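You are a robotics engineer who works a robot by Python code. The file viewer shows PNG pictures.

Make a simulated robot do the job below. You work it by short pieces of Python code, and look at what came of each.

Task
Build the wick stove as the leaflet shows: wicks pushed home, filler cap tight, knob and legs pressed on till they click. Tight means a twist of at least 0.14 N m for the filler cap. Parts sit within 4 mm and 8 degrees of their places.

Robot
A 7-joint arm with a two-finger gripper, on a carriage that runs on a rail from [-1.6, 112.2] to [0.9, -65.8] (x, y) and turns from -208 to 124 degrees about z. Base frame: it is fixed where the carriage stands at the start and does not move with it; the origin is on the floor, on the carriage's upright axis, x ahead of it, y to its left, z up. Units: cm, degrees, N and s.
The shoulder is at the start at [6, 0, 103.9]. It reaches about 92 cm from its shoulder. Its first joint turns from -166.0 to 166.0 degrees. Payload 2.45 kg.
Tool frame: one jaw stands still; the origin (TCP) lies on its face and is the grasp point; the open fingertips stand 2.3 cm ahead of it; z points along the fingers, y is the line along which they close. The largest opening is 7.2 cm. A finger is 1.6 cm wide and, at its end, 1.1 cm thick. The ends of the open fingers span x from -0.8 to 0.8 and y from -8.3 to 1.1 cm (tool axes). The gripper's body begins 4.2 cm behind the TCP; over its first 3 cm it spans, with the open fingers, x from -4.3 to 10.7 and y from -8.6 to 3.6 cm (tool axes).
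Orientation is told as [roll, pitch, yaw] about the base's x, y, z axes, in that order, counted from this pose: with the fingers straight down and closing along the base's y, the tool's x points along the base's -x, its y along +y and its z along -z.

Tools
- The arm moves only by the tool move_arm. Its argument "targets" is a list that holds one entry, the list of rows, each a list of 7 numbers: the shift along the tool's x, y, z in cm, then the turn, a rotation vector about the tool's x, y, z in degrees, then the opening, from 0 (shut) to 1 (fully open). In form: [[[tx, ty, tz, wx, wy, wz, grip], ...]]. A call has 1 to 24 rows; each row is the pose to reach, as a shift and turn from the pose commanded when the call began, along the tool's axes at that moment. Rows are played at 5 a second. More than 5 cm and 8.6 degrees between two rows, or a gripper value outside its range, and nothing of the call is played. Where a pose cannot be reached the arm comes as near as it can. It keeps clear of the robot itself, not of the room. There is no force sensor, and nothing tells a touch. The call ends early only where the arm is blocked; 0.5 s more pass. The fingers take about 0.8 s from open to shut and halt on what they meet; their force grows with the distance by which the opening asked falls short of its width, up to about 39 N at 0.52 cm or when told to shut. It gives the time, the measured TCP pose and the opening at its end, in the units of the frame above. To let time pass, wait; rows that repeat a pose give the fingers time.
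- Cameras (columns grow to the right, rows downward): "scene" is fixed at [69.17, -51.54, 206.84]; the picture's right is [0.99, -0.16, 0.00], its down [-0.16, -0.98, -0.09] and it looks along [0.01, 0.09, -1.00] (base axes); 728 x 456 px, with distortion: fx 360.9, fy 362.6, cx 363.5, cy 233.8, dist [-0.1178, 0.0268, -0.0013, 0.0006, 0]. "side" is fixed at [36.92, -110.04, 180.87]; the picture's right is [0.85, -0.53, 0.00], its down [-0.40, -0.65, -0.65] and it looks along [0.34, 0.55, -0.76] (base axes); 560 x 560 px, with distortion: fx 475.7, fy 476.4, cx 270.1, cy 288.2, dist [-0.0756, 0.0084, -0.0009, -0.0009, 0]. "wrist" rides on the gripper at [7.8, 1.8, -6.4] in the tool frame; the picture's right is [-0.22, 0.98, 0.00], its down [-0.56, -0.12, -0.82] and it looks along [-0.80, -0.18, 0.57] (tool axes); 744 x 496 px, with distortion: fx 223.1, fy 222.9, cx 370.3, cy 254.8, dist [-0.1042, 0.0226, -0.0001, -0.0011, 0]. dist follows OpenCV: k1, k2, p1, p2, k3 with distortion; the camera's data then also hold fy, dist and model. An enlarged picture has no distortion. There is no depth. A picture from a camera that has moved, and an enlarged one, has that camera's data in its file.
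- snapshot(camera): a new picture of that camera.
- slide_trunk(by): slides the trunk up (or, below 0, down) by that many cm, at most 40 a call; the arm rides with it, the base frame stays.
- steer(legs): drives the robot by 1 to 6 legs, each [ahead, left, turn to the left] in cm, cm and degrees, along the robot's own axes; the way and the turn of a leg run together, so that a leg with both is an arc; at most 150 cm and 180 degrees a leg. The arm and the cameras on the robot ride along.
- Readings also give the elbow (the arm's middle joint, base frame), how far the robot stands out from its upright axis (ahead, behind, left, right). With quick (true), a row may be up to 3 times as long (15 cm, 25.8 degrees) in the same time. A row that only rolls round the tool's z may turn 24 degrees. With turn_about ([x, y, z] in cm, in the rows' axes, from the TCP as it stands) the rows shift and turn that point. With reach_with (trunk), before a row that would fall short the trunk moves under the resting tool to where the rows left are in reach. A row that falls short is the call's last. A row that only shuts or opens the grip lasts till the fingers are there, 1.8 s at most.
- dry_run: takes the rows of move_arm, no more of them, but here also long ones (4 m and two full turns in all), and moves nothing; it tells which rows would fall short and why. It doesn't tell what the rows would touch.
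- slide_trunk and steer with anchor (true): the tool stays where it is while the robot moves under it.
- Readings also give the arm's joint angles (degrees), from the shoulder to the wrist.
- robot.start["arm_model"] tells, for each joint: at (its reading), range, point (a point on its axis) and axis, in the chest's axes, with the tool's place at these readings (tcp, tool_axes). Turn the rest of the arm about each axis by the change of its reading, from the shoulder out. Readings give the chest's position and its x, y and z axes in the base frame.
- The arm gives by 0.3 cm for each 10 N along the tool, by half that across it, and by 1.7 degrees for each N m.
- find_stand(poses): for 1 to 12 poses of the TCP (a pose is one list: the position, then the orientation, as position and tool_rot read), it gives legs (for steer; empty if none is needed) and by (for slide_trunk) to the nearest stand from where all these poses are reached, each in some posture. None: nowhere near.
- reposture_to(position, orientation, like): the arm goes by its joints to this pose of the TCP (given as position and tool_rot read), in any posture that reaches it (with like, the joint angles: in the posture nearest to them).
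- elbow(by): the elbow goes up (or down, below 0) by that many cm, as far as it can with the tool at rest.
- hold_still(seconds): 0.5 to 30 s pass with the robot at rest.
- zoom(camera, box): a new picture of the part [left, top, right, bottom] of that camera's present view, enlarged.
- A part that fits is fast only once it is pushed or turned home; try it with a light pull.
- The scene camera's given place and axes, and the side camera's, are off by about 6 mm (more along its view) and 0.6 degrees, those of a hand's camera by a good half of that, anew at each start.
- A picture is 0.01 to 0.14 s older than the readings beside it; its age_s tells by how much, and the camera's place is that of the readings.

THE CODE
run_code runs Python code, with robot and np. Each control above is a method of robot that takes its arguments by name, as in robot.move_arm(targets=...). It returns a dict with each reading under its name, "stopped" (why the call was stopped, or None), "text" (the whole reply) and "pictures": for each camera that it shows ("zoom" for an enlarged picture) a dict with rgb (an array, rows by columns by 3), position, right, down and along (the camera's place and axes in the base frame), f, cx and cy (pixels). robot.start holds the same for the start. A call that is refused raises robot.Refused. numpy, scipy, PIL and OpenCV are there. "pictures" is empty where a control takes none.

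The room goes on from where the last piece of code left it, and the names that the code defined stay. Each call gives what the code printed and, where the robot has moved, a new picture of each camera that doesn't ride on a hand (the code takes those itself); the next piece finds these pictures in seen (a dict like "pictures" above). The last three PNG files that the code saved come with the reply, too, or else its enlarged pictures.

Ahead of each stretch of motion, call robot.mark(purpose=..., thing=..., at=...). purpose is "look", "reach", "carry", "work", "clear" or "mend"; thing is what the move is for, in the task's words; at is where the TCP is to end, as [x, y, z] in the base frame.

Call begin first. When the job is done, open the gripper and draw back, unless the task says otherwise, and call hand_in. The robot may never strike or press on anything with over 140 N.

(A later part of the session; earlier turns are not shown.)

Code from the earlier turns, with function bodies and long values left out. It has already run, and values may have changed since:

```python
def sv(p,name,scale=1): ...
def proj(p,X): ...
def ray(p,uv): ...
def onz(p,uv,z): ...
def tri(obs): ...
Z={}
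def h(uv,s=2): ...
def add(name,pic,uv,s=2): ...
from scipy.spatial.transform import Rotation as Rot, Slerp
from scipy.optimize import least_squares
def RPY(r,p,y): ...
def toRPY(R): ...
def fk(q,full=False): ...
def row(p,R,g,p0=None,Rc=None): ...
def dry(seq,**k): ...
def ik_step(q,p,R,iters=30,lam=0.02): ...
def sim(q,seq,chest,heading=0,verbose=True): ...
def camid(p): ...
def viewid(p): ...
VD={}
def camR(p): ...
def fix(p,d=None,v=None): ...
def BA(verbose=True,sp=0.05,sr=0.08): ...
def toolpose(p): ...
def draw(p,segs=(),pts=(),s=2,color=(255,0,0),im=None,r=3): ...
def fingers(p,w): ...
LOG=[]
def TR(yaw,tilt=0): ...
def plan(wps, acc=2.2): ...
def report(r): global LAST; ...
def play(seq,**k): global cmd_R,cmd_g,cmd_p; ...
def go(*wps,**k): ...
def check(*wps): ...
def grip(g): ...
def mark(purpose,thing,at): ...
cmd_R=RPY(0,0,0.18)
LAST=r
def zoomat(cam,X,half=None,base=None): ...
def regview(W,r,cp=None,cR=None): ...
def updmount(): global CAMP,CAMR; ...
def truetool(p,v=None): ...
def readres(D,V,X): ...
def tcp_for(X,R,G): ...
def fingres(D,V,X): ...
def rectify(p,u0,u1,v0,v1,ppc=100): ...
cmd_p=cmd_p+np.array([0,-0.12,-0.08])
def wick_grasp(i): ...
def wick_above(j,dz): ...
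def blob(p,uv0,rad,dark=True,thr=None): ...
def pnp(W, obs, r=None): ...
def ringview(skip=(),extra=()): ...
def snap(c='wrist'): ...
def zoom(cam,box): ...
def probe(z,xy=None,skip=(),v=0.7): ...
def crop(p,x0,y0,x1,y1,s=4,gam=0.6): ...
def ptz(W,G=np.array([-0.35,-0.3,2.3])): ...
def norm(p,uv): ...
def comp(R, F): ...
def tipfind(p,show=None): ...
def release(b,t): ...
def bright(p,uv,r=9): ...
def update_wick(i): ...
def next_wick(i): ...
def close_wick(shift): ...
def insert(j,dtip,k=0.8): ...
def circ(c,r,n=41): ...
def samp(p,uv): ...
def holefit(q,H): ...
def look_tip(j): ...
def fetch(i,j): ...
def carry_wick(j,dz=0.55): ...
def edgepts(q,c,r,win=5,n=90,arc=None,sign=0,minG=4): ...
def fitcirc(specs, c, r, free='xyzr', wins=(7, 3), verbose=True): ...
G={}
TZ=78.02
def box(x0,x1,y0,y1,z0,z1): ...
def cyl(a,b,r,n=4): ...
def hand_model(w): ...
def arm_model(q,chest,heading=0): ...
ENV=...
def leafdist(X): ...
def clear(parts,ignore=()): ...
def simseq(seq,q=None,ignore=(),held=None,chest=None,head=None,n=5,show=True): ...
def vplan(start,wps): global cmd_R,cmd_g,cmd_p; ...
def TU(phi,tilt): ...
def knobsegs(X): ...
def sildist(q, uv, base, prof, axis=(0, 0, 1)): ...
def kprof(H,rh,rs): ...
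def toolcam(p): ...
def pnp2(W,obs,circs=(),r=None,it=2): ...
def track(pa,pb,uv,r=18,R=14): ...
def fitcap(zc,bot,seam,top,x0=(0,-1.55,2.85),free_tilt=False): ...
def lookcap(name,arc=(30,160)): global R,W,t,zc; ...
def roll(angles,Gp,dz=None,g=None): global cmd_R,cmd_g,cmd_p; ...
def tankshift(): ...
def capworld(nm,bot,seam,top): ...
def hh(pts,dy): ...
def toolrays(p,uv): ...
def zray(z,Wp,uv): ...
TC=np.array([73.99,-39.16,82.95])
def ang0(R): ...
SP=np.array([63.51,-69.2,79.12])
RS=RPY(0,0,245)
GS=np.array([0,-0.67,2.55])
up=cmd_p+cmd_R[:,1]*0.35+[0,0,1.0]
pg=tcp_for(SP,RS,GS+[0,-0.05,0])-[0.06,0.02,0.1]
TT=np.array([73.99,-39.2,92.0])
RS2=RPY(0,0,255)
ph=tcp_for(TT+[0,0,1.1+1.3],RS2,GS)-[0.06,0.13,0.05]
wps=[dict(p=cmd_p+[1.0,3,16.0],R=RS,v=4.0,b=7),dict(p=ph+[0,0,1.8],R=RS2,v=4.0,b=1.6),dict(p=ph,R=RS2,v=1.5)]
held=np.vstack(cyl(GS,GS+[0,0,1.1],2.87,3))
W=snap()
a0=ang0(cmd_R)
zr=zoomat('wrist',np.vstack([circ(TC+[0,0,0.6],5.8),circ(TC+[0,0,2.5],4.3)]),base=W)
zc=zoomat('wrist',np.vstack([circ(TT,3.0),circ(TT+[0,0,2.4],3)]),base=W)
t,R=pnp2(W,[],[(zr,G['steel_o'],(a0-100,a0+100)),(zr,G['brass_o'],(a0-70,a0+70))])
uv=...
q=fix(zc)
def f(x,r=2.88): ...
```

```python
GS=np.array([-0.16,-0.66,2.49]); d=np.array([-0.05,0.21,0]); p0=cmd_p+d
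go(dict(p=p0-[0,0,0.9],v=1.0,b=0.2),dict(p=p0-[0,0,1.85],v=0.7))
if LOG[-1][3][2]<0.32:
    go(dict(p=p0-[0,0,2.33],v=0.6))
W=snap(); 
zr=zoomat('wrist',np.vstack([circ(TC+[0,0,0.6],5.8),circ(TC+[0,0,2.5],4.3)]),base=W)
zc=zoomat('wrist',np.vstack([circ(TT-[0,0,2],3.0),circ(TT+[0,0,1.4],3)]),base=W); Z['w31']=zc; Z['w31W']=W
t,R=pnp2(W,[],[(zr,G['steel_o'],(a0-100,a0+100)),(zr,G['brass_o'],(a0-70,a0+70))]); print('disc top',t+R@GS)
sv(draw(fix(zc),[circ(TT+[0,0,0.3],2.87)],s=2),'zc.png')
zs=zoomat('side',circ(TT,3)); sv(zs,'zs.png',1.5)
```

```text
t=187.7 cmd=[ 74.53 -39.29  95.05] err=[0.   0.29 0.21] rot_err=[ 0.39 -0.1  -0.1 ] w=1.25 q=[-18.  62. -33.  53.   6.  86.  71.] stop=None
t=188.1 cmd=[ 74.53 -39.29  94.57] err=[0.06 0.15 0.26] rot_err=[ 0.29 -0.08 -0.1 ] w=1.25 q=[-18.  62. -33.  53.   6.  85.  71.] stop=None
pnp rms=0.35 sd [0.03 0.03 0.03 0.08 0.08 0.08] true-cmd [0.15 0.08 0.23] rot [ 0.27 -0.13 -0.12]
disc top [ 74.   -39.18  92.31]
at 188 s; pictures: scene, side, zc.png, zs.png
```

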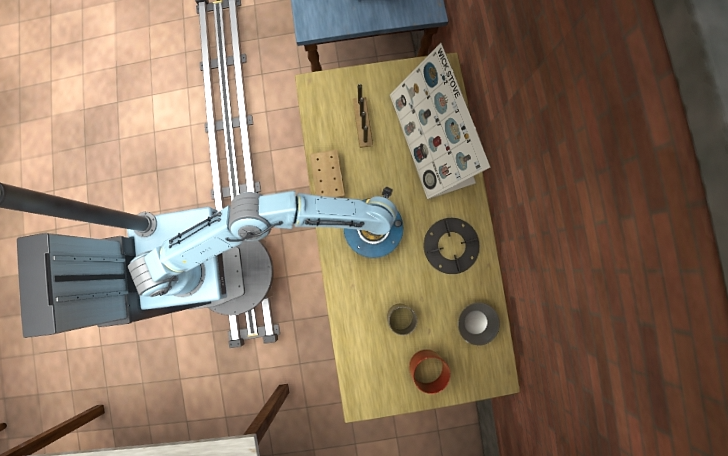

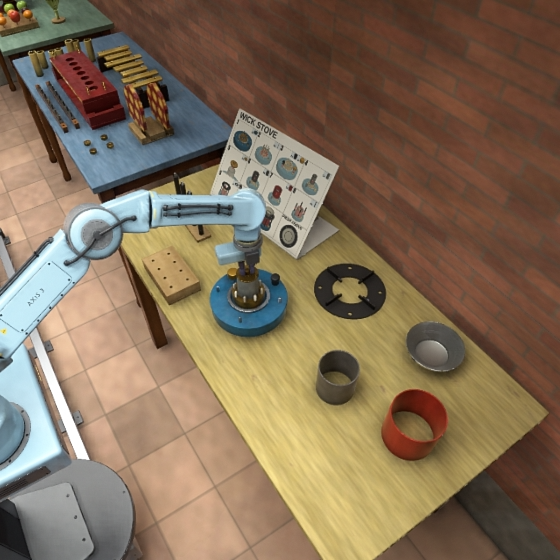

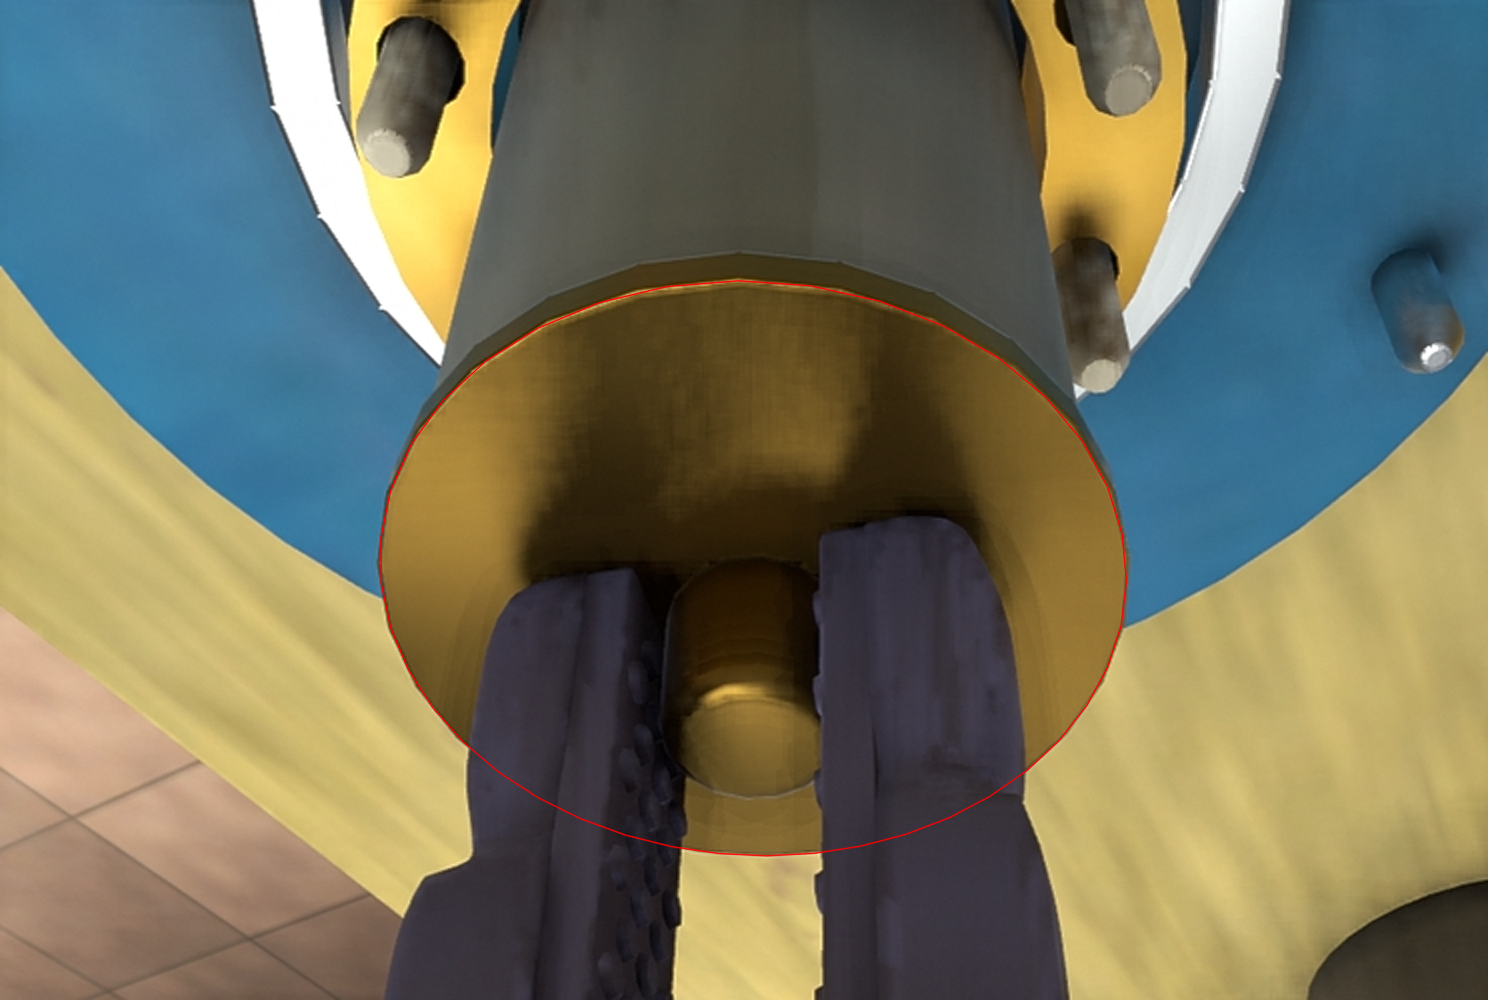

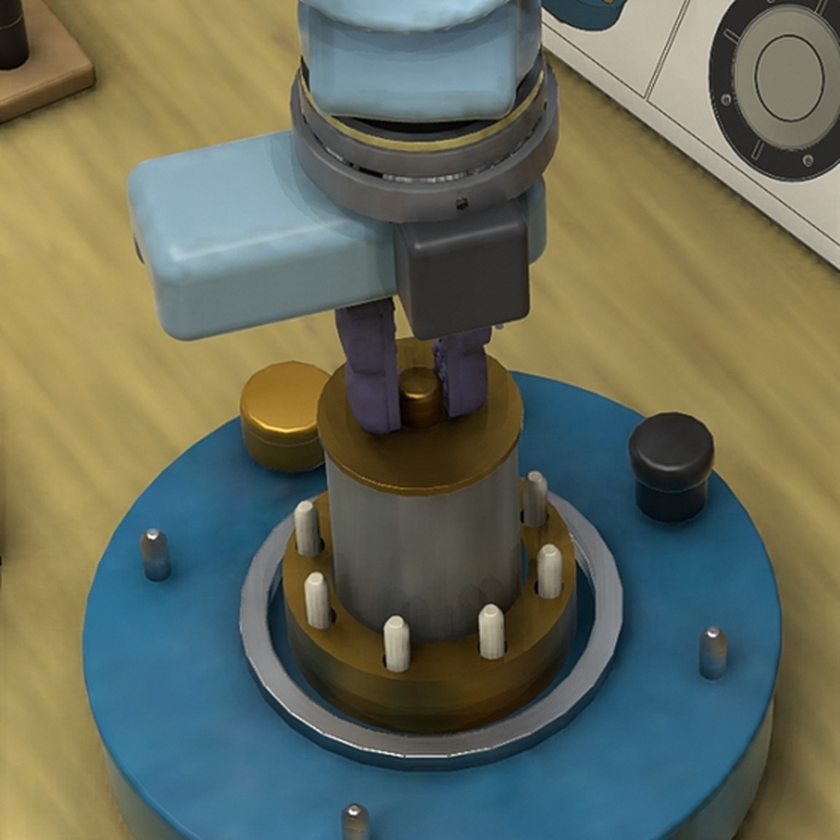

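```python
zt=Z['w30_t']; zsc=zoomat('scene',circ((86.07,-90.08,85),7)); zsd=zoomat('side',circ((86.07,-90.08,85),7)); zsc2=zoomat('scene',circ((79.11,-71.26,85),7)); zsd2=zoomat('side',circ((79.11,-71.26,85),7))
T3=np.array([86.07,-90.08,88.4]); T2=np.array([79.11,-71.26,87.47])
ims=[draw(fix(z),[circ(T3,6.08),circ(T3,5.83),circ([T3[0],T3[1],TZ],6.08),circ(T2,4.69),circ(T2,4.44),circ([T2[0],T2[1],TZ],4.69)],s=2,color=(0,255,255)) for z in (zt,zsc,zsd)]
sv(ims[0],'t.png'); sv(np.hstack([ims[1][:,250:1200],ims[2][100:100+ims[1].shape[0],50:1100]]),'u.png')
zf=zoom('wrist',[290,175,440,345]); q=toolcam(zf)
# the zoom's own direction in the tool frame
def tc(z,Wp):
    o=toolcam(z); return o
segs=[np.array(s_) for s_ in hand_model(1.25)['fixed']]
im=draw(q,segs+[np.array([[0.8,1.3,2.3],[0.8,1.3,0]]),np.array([[0.8,0,0],[0.8,1.6,0]]),np.array([[0.8,0,1],[0.8,1.6,1]])],s=2); sv(im,'f.png')
```

```text
at 188 s; pictures: t.png, u.png, f.png
```

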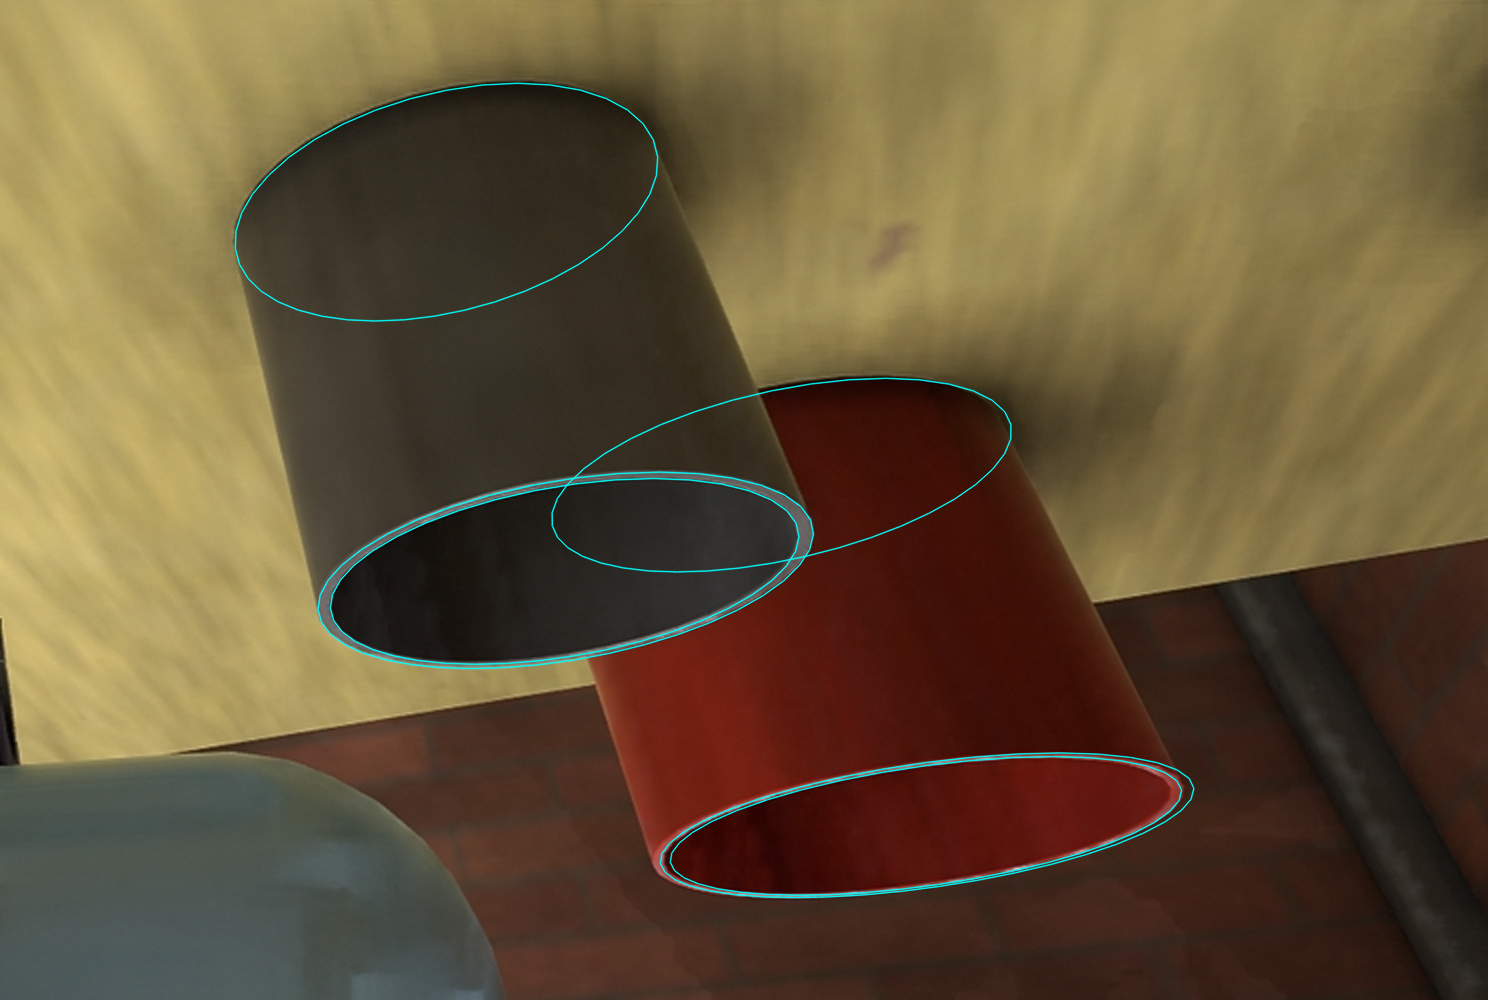

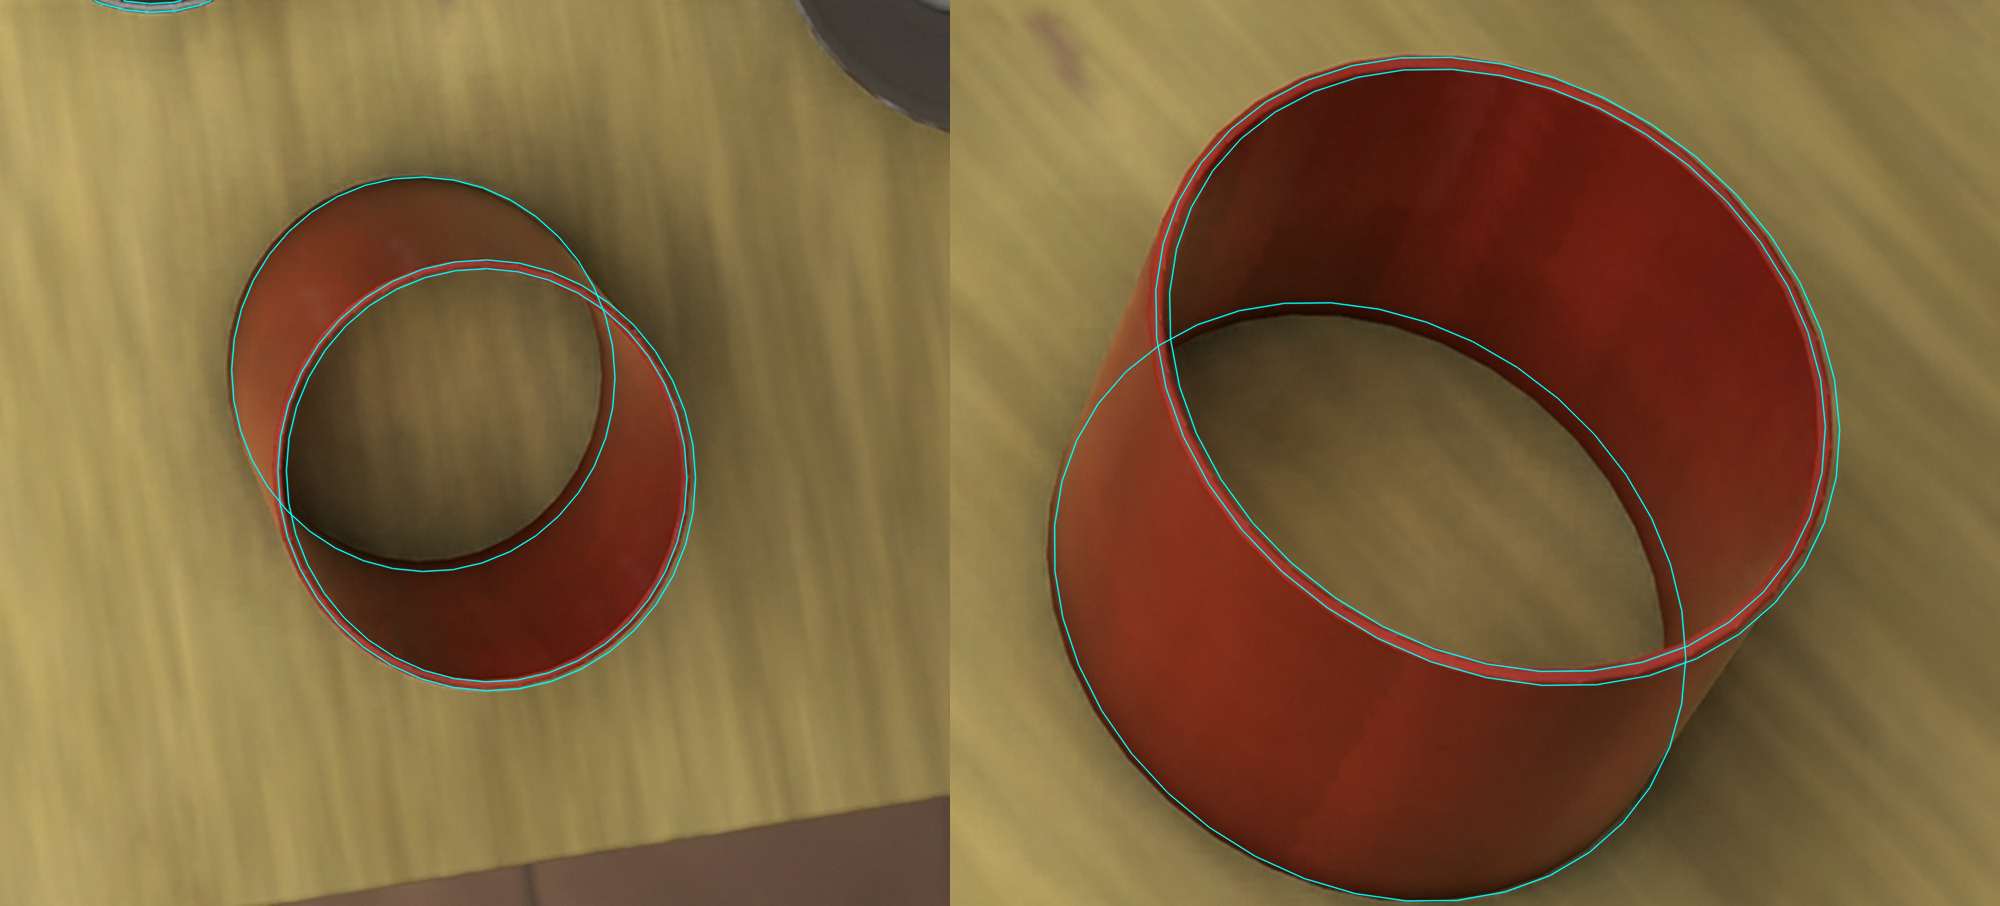

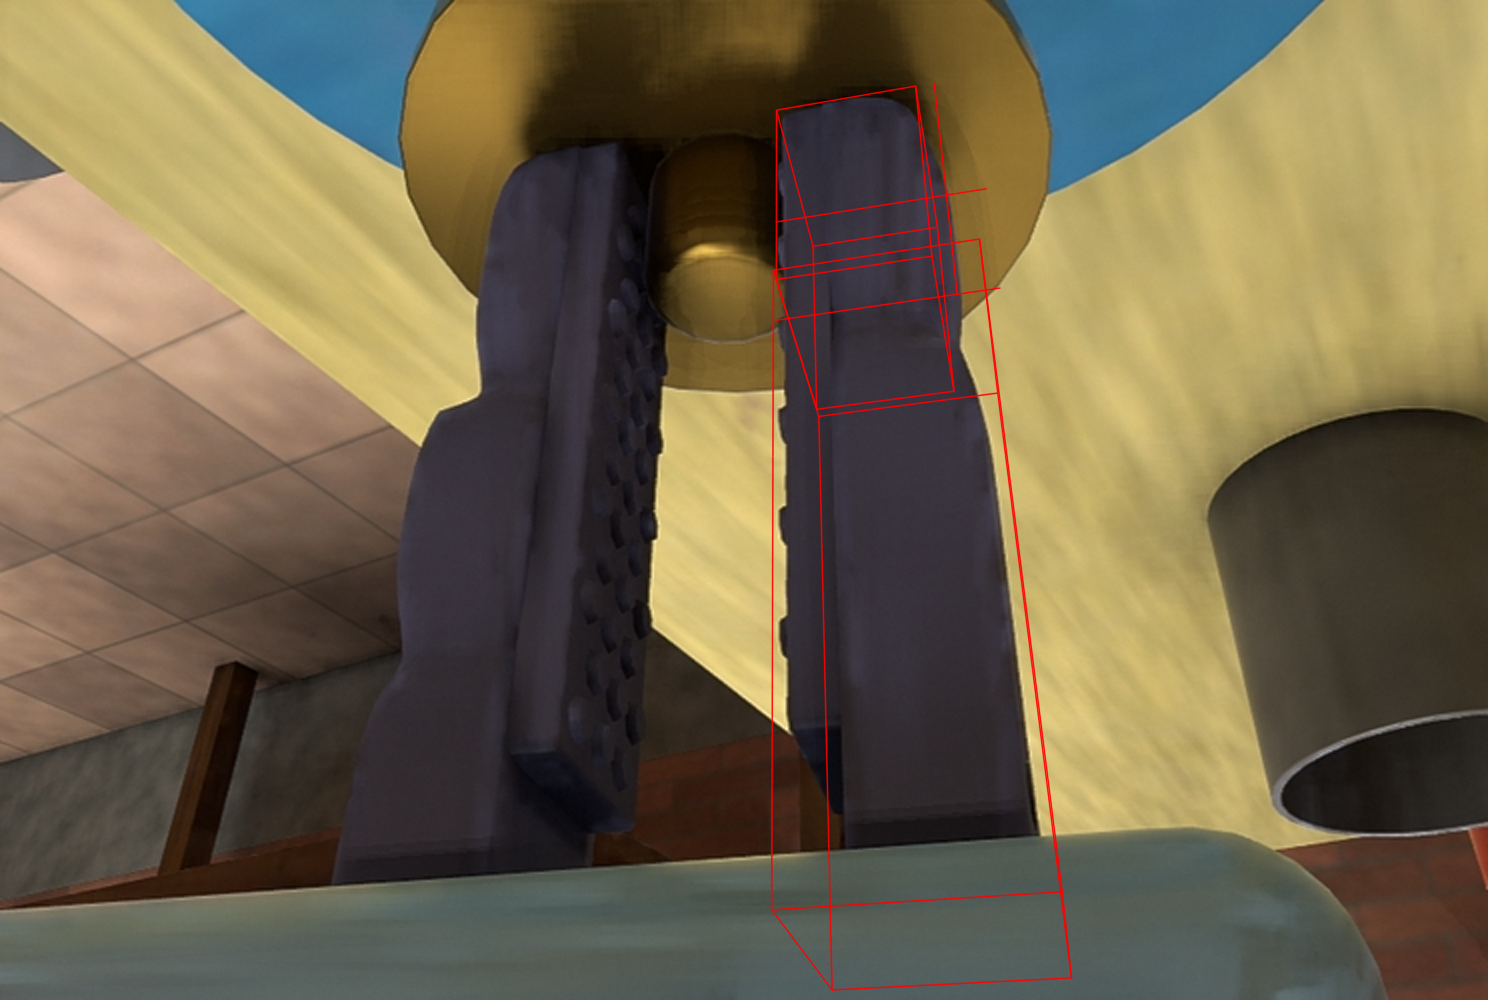

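```python
T3=fitcirc([(zt,),(zsc,),(zsd,)],[85.9,-90.08,88.4],5.93,free='xyzr',wins=(5,3))
ENV['spr']=(73.99,-39.19,2.9,92,92.3); ENV['sprk']=(73.99,-39.19,0.68,92,93.6)
mark('clear','spreader',cmd_p+[0,0,3])
play([(cmd_p+[0,0,0.05],cmd_R,0.3)])
go(dict(p=cmd_p+cmd_R[:,1]*0.3+[0,0,0.6],v=1.2,b=0.3),dict(p=cmd_p+cmd_R[:,1]*0.3+[0,0,2.9],v=2.0))
R2=RPY(0,0,270); G2=np.array([0,4.37,0.4])
mark('reach','dark tube',tcp_for(T2,R2,G2))
pb=np.array(LAST['position']); cb_=np.array(LAST['chest position'])
r=robot.steer(legs=[[0,-20.2,0]]); print(r['text']); LAST=r
```

```text
circle [ 86.04 -90.11  88.37   5.95] n 270 mad 0.037
t=188.7 cmd=[ 74.53 -39.29  94.62] err=[0.04 0.08 0.01] rot_err=[ 0.17 -0.15 -0.  ] w=2.16 q=[-18.  62. -33.  54.   6.  85.  71.] stop=None
t=189.6 cmd=[ 74.82 -39.37  97.52] err=[0.07 0.13 0.27] rot_err=[ 0.17 -0.15  0.1 ] w=2.16 q=[-17.  61. -34.  50.   4.  90.  70.] stop=None
time_s: 191.3
position: [75.09, -59.14, 97.79]
tool_rot: [0.1, 0.2, -105.0]
gripper_width: 2.16
joint angles: [-17.4, 61.1, -33.6, 50.2, 3.7, 89.8, 70.0]
elbow: [43.05, -56.47, 120.9]
trunk travel left (down, up): [-52.2, 6.8]
robot x, y, heading: [1.06, -65.76, 0.3]
stands out: [80.4, 22.8, 198.8, 21.8]
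chest position: [0.89, -65.49, 103.95]
chest axes: [[1.0, 0.0031, 0.0], [-0.0031, 1.0, 0.0001], [0.0, -0.0001, 1.0]]
at 191 s; pictures: scene, side
```

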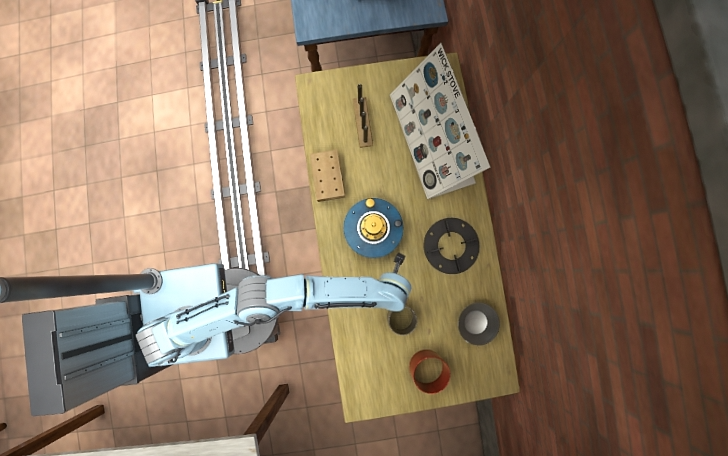

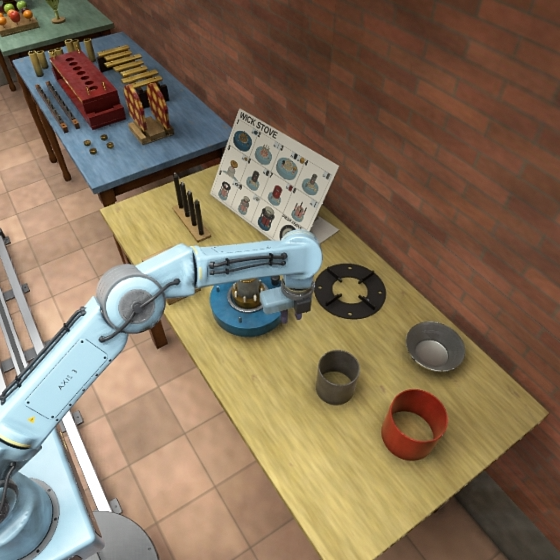

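```python
cmd_p=cmd_p+[0.22,-19.9,0]; CHEST=np.array([0.9,-65.5,103.95])
W=snap(); Z['w32W']=W
Z['w32_t3']=zoomat('wrist',np.vstack([circ(T3[:3],6.2),circ([T3[0],T3[1],TZ],6.2)]),base=W); Z['w32_t2']=zoomat('wrist',np.vstack([circ(T2,4.8),circ([T2[0],T2[1],TZ],4.8)]),base=W)
Z['w32_p']=zoomat('wrist',np.vstack([circ((105.67,-77.19,82.5),7.3),circ((105.67,-77.19,78),4.3)]),base=W)
t,R=pnp2(W,[],[(Z['w32_t2'],np.r_[T2,4.44],None),(Z['w32_t2'],np.r_[T2,4.69],None)])
ph=tcp_for(T2,R2,G2+[0,-0.5,0])+[0,0,3.0]
wps=[dict(p=ph+[0,0.5,2.2],R=R2,g=0.25,b=2),dict(p=ph,v=2.0)]
simseq(plan(wps),n=5)
go(*wps)
W=snap(); sv(W,'w.png',1.5)
zc=zoomat('wrist',np.vstack([circ(T2,4.9),circ([T2[0],T2[1],TZ],4.8)]),base=W); Z['w33']=zc; Z['w33W']=W
t,R=pnp2(W,[],[(zc,np.r_[T2,4.44],(20,160)),(zc,np.r_[T2,4.69],(200,340)),(zc,np.r_[T2[:2],TZ,4.69],(60,140))])
sv(draw(fix(zc),[circ(T2,4.69),circ(T2,4.44),circ([T2[0],T2[1],TZ],4.69)],s=2),'zc.png')
```

```text
pnp rms=0.49 sd [0.03 0.03 0.03 0.07 0.08 0.08] true-cmd [0.09 0.21 0.2 ] rot [ 0.13 -0.12 -0.01]
 rows 5 ikerr 0.00 q_end [ -6.  65. -28.  53.   5.  80.  49.] q4min 52 q7 49..66 | fixed/tube2 1.1@4, moving/tube2 1.5@4, body/tube2 7.6@4, motor/tube2 8.1@4, cam/tube2 9.3@4
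t=192.7 cmd=[ 75.24 -71.26  90.87] err=[0.   0.09 0.1 ] rot_err=[ 0.4 -0.  -0.4] w=1.85 q=[ -6.  64. -28.  54.   5.  80.  50.] stop=None
pnp rms=0.66 sd [0.02 0.02 0.02 0.07 0.08 0.08] true-cmd [0.   0.17 0.33] rot [ 0.43 -0.09 -0.38]
at 193 s; pictures: scene, side, w.png, zc.png
```

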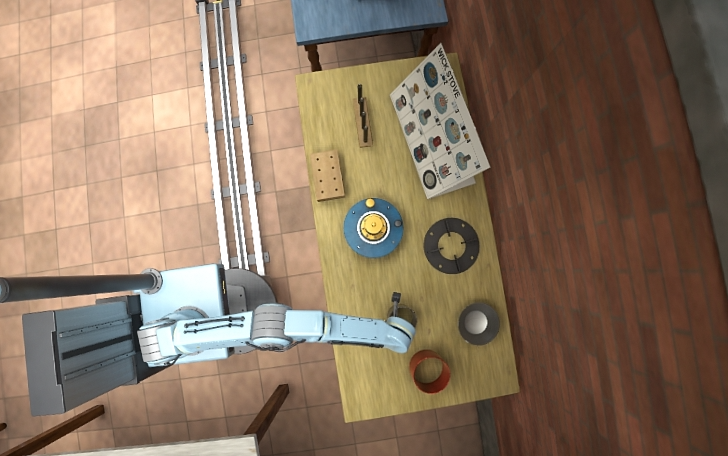

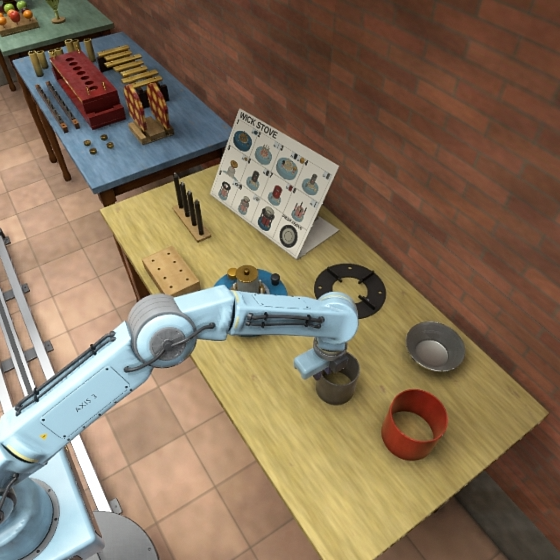

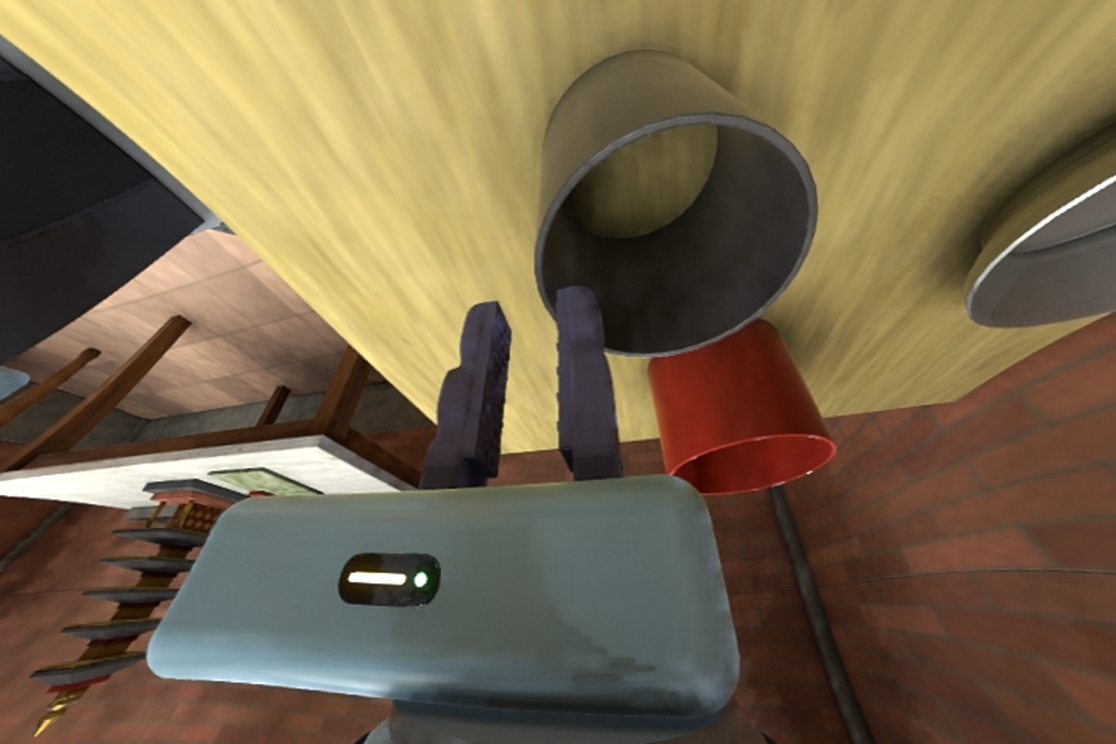

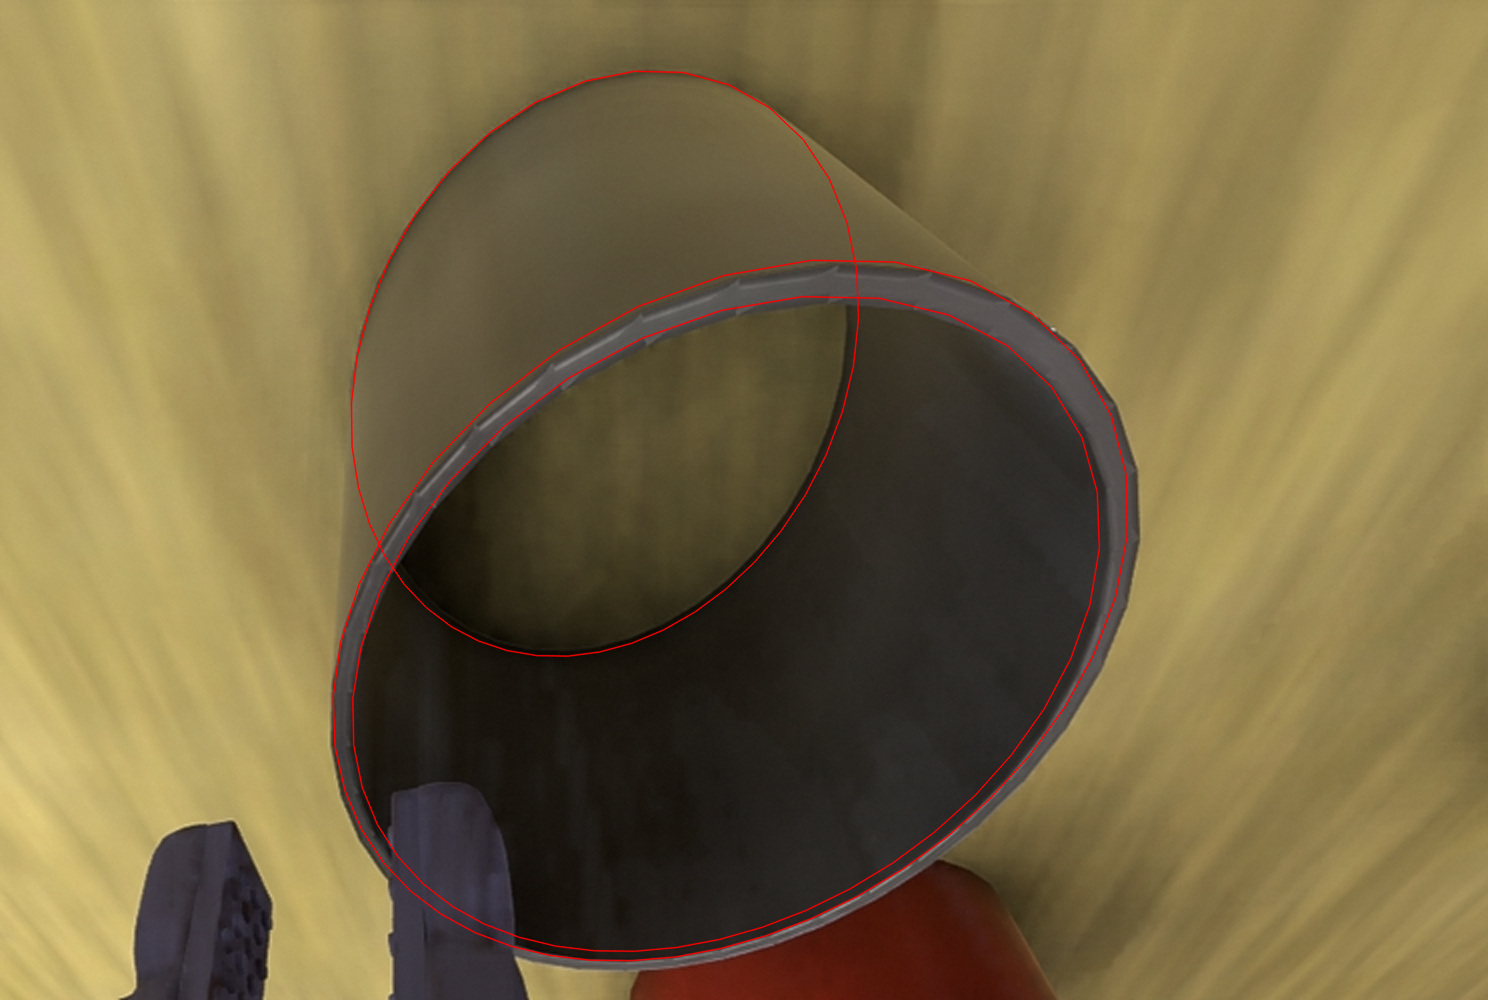

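```python
def pnp3(W,obs=(),rims=(),r=None):
    # rims: (pic, (cx,cy,z,r), uv list)
    r=r or LAST; rp=np.array(r['position']); rR=RPY(*r['tool_rot'])
    def f(v):
        out=[v/[.1,.1,.1,.12,.12,.12]]
        t,R=truetool(W,v); out+=[(t-rp)/0.1,np.degrees(Rot.from_matrix(R@rR.T).as_rotvec())/0.12]
        for p,X,uv in obs:
            q=fix(p,None,v); out.append((proj(q,X)[0]-uv)/np.hypot(0.6,0.012*p['f']/np.linalg.norm(X-q['position'])))
        for p,c,e in rims:
            q=fix(p,None,v); X=onz(q,e,c[2]); out.append((np.linalg.norm(X[:,:2]-np.array(c[:2]),axis=1)-c[3])/0.02)
        return np.concatenate(out)
    s=least_squares(f,np.zeros(6),loss='soft_l1',f_scale=1.5); VD[viewid(W)]=s.x
    t,R=truetool(W); print('pnp rms=%.2f'%np.sqrt(np.mean(s.fun[12:]**2)),'true-cmd',t-cmd_p,'rot',np.degrees(Rot.from_matrix(R@cmd_R.T).as_rotvec()))
    return t,R
topo=h([(1137,467),(1139,537),(1116,403),(1075,347),(1011,299),(932,273),(838,265),(738,281),(642,313),(552,365),(477,427),(417,492),(331,735),(630,970),(940,859),(1090,688),(1126,612)])
boto=h([(648,70),(535,101),(447,172),(378,283),(730,84)]); boti=h([(560,650),(700,603),(800,487),(843,380),(470,628)])
t,R=pnp3(W,rims=[(zc,np.r_[T2[:2],87.5,4.71],topo),(zc,np.r_[T2[:2],TZ,4.70],boto),(zc,np.r_[T2[:2],TZ,4.45],boti)])
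sv(draw(fix(zc),[circ(T2+[0,0,0.03],4.7),circ(T2+[0,0,0.03],4.45),circ([T2[0],T2[1],TZ],4.7)],s=2),'zc.png')
z3=zoomat('wrist',np.vstack([circ(T3[:3],6.2),circ([T3[0],T3[1],TZ],6.2)]),base=W); Z['w33_t3']=z3
sv(draw(fix(z3),[circ(T3[:3],6.08),circ(T3[:3],5.83),circ([T3[0],T3[1],TZ],6.08)],s=2,color=(0,255,255)),'z3.png')
sv(Z['w32_p'],'p.png',2)
```

```text
pnp rms=0.79 true-cmd [0.   0.19 0.14] rot [ 0.28 -0.05 -0.38]
at 193 s; pictures: zc.png, z3.png, p.png
```

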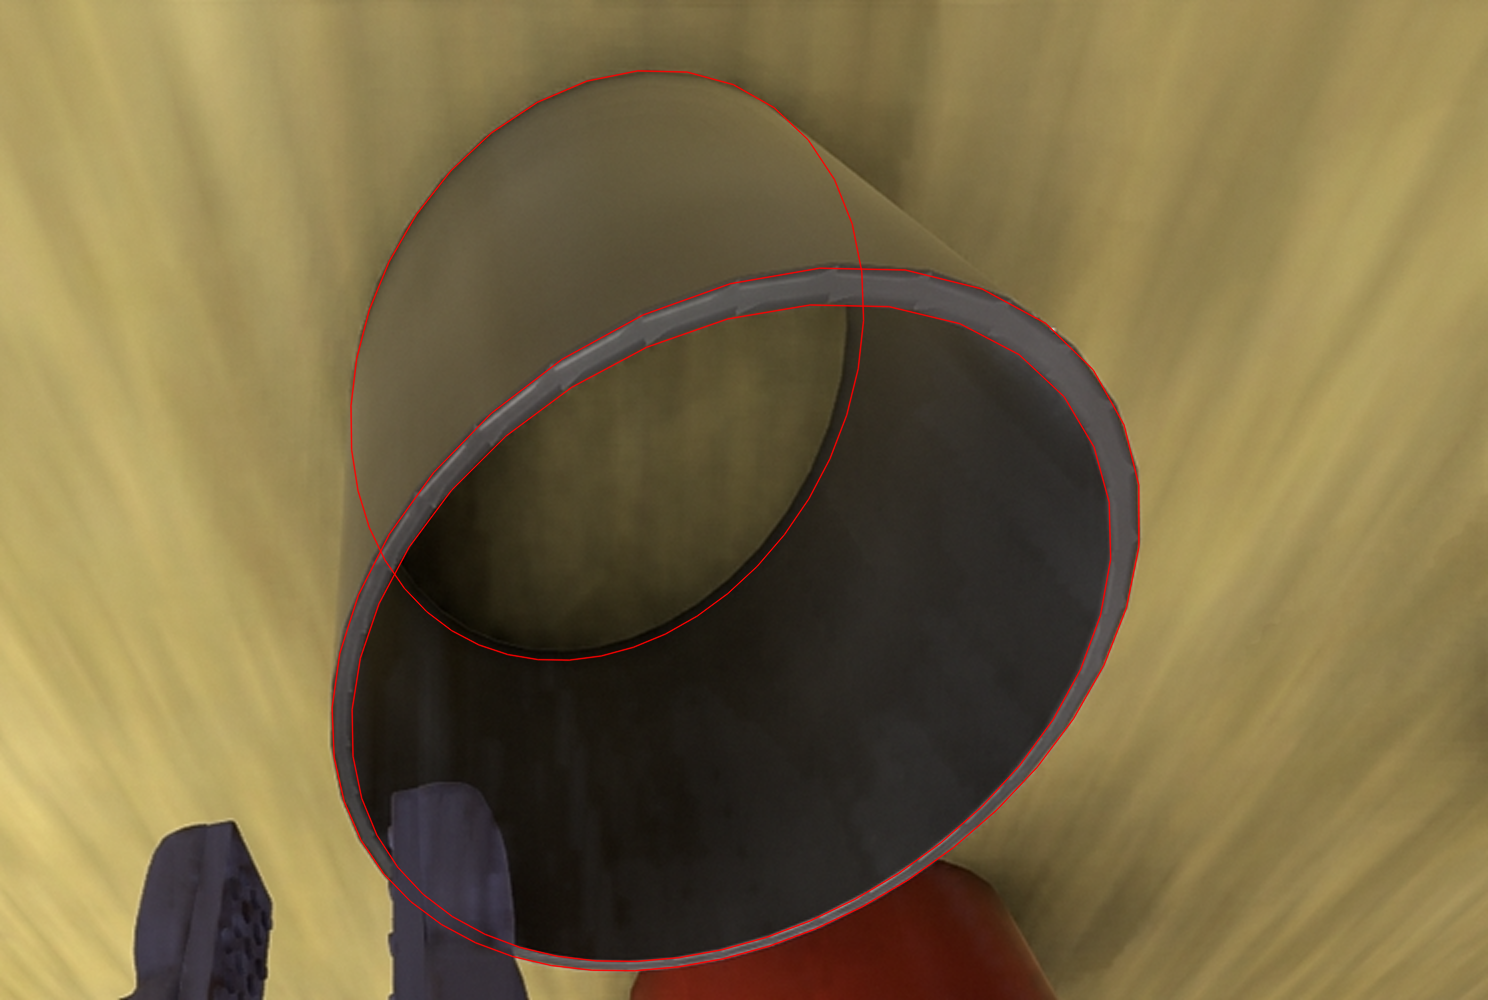

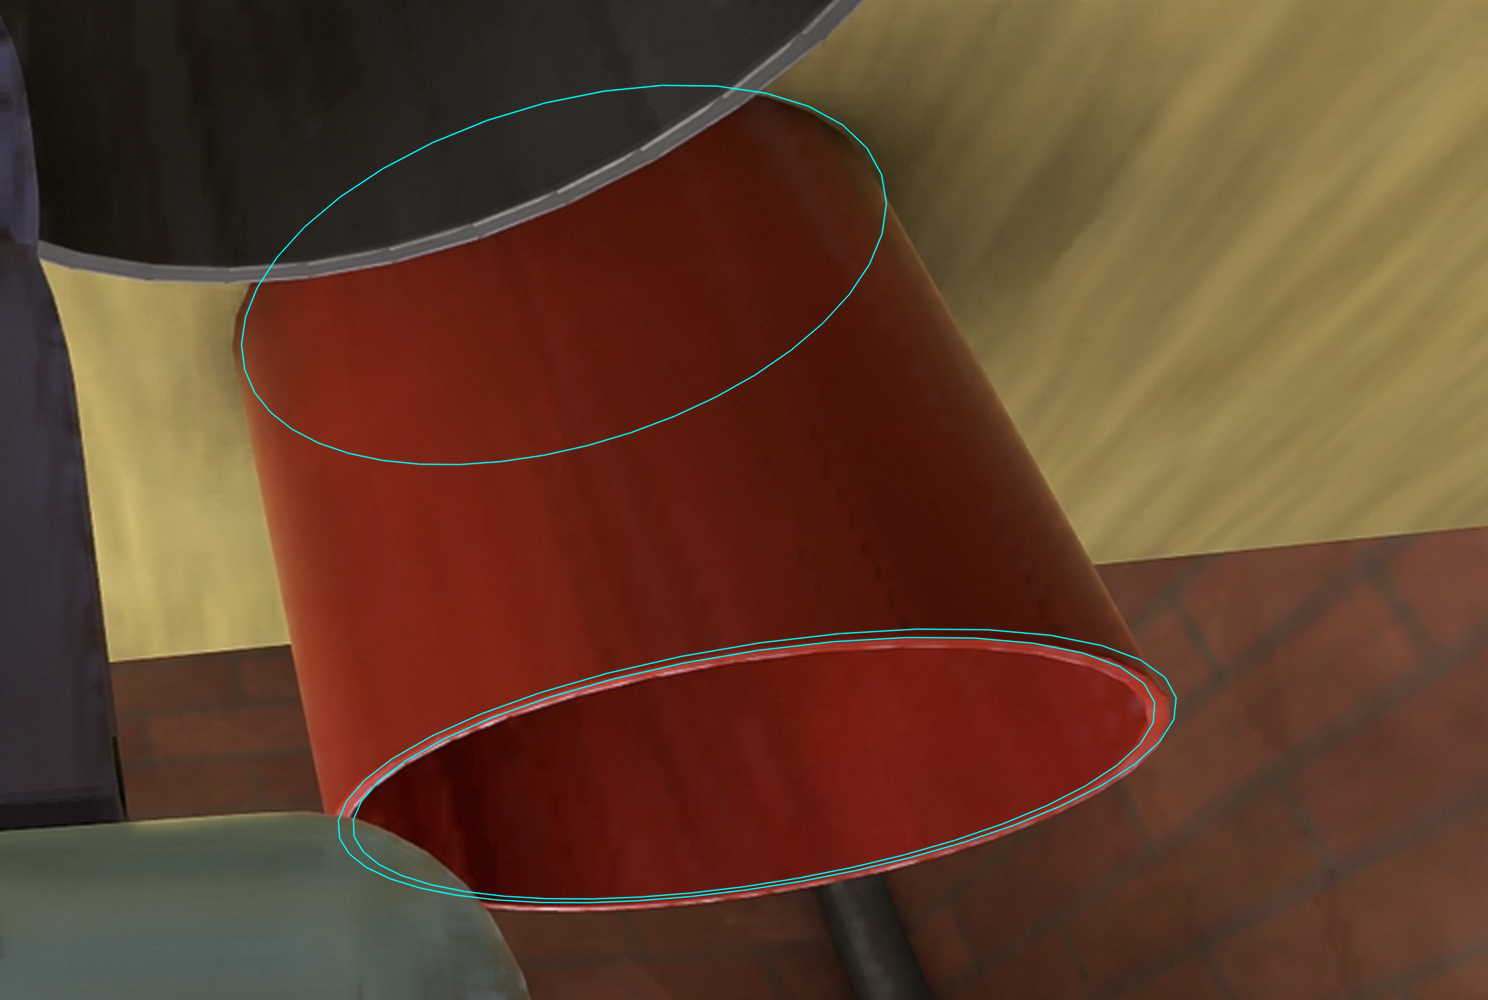

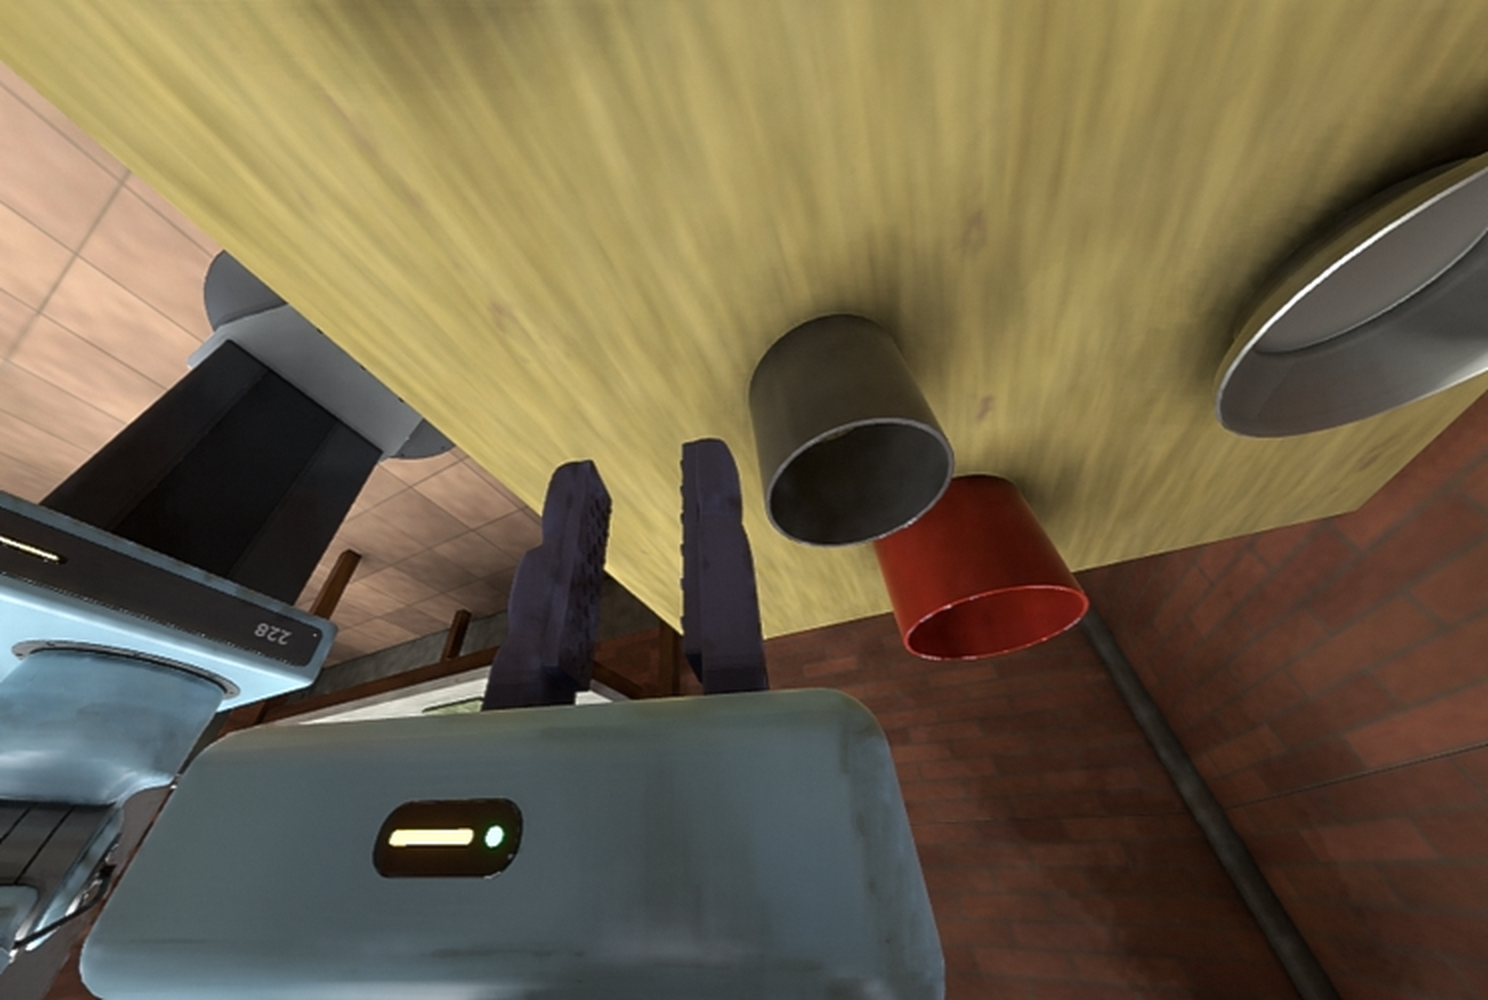

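```python
T2=np.array([79.11,-71.26,87.5]); L2=9.48
pg=tcp_for(T2,R2,G2+[0,-0.03,0])-[0.0,0.17,0.14]
go(dict(p=pg+R2[:,1]*0.35+[0,0,0.7],v=1.8,b=0.4),dict(p=pg,v=0.9))
grip(0.0)
R2b=RPY(0,0,280)
ph=tcp_for([TC[0],TC[1],94.2+L2],R2b,G2)-[0,0.1,0.05]
wps=[dict(p=cmd_p+[-1.5,5,17.6],R=R2,v=3.6,b=8),dict(p=ph+[0,0,1.0],R=R2b,v=3.6,b=1.0),dict(p=ph,R=R2b,v=1.5)]
held=np.vstack(cyl(G2,G2+[0,0,L2],4.7,6))
simseq(plan(wps),ignore=('tube2',),held=held,n=6); check(*wps)
mark('carry','dark tube',tcp_for(TC+[0,0,L2],R2b,G2))
go(*wps)
W=snap(); sv(W,'w.png',1.5); a0=ang0(cmd_R)
top=cmd_p+cmd_R@G2
zr=zoomat('wrist',np.vstack([circ(TC+[0,0,0.6],6.5),circ(TC+[0,0,11.2],4.8)]),base=W)
zc=zoomat('wrist',circ(top,4.9),base=W); Z['w34']=zc; Z['w34r']=zr; Z['w34W']=W
sv(zr,'zr.png',2); sv(zc,'zc.png',2)
```

```text
t=193.8 cmd=[ 74.77 -71.43  87.76] err=[-0.08  0.24  0.13] rot_err=[ 0.3 -0.1  0.2] w=1.85 q=[ -6.  66. -27.  56.   7.  75.  50.] stop=None
t=194.5 cmd=[ 74.77 -71.43  87.76] err=[-0.09  0.24  0.14] rot_err=[0.3 0.  0.2] w=0.33 q=[ -6.  66. -27.  56.   7.  75.  50.] stop=None
 rows 14 ikerr 0.00 q_end [-32.  56. -29.  47.  -6.  98.  62.] q4min 46 q7 49..62 | held/sprk 1.6@11, held/table 2.0@0, held/spr 2.5@13, held/tube1 2.9@13, held/wicks 6.8@13, held/knob 8.5@13
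14 rows; every row is in reach
t=197.8 cmd=[ 69.69 -40.02 104.03] err=[0.17 0.31 0.18] rot_err=[ 0.21 -0.06 -0.3 ] w=0.33 q=[-32.  57. -28.  46.  -7.  98.  62.] stop=None
at 198 s; pictures: scene, side, w.png, zr.png, zc.png
```

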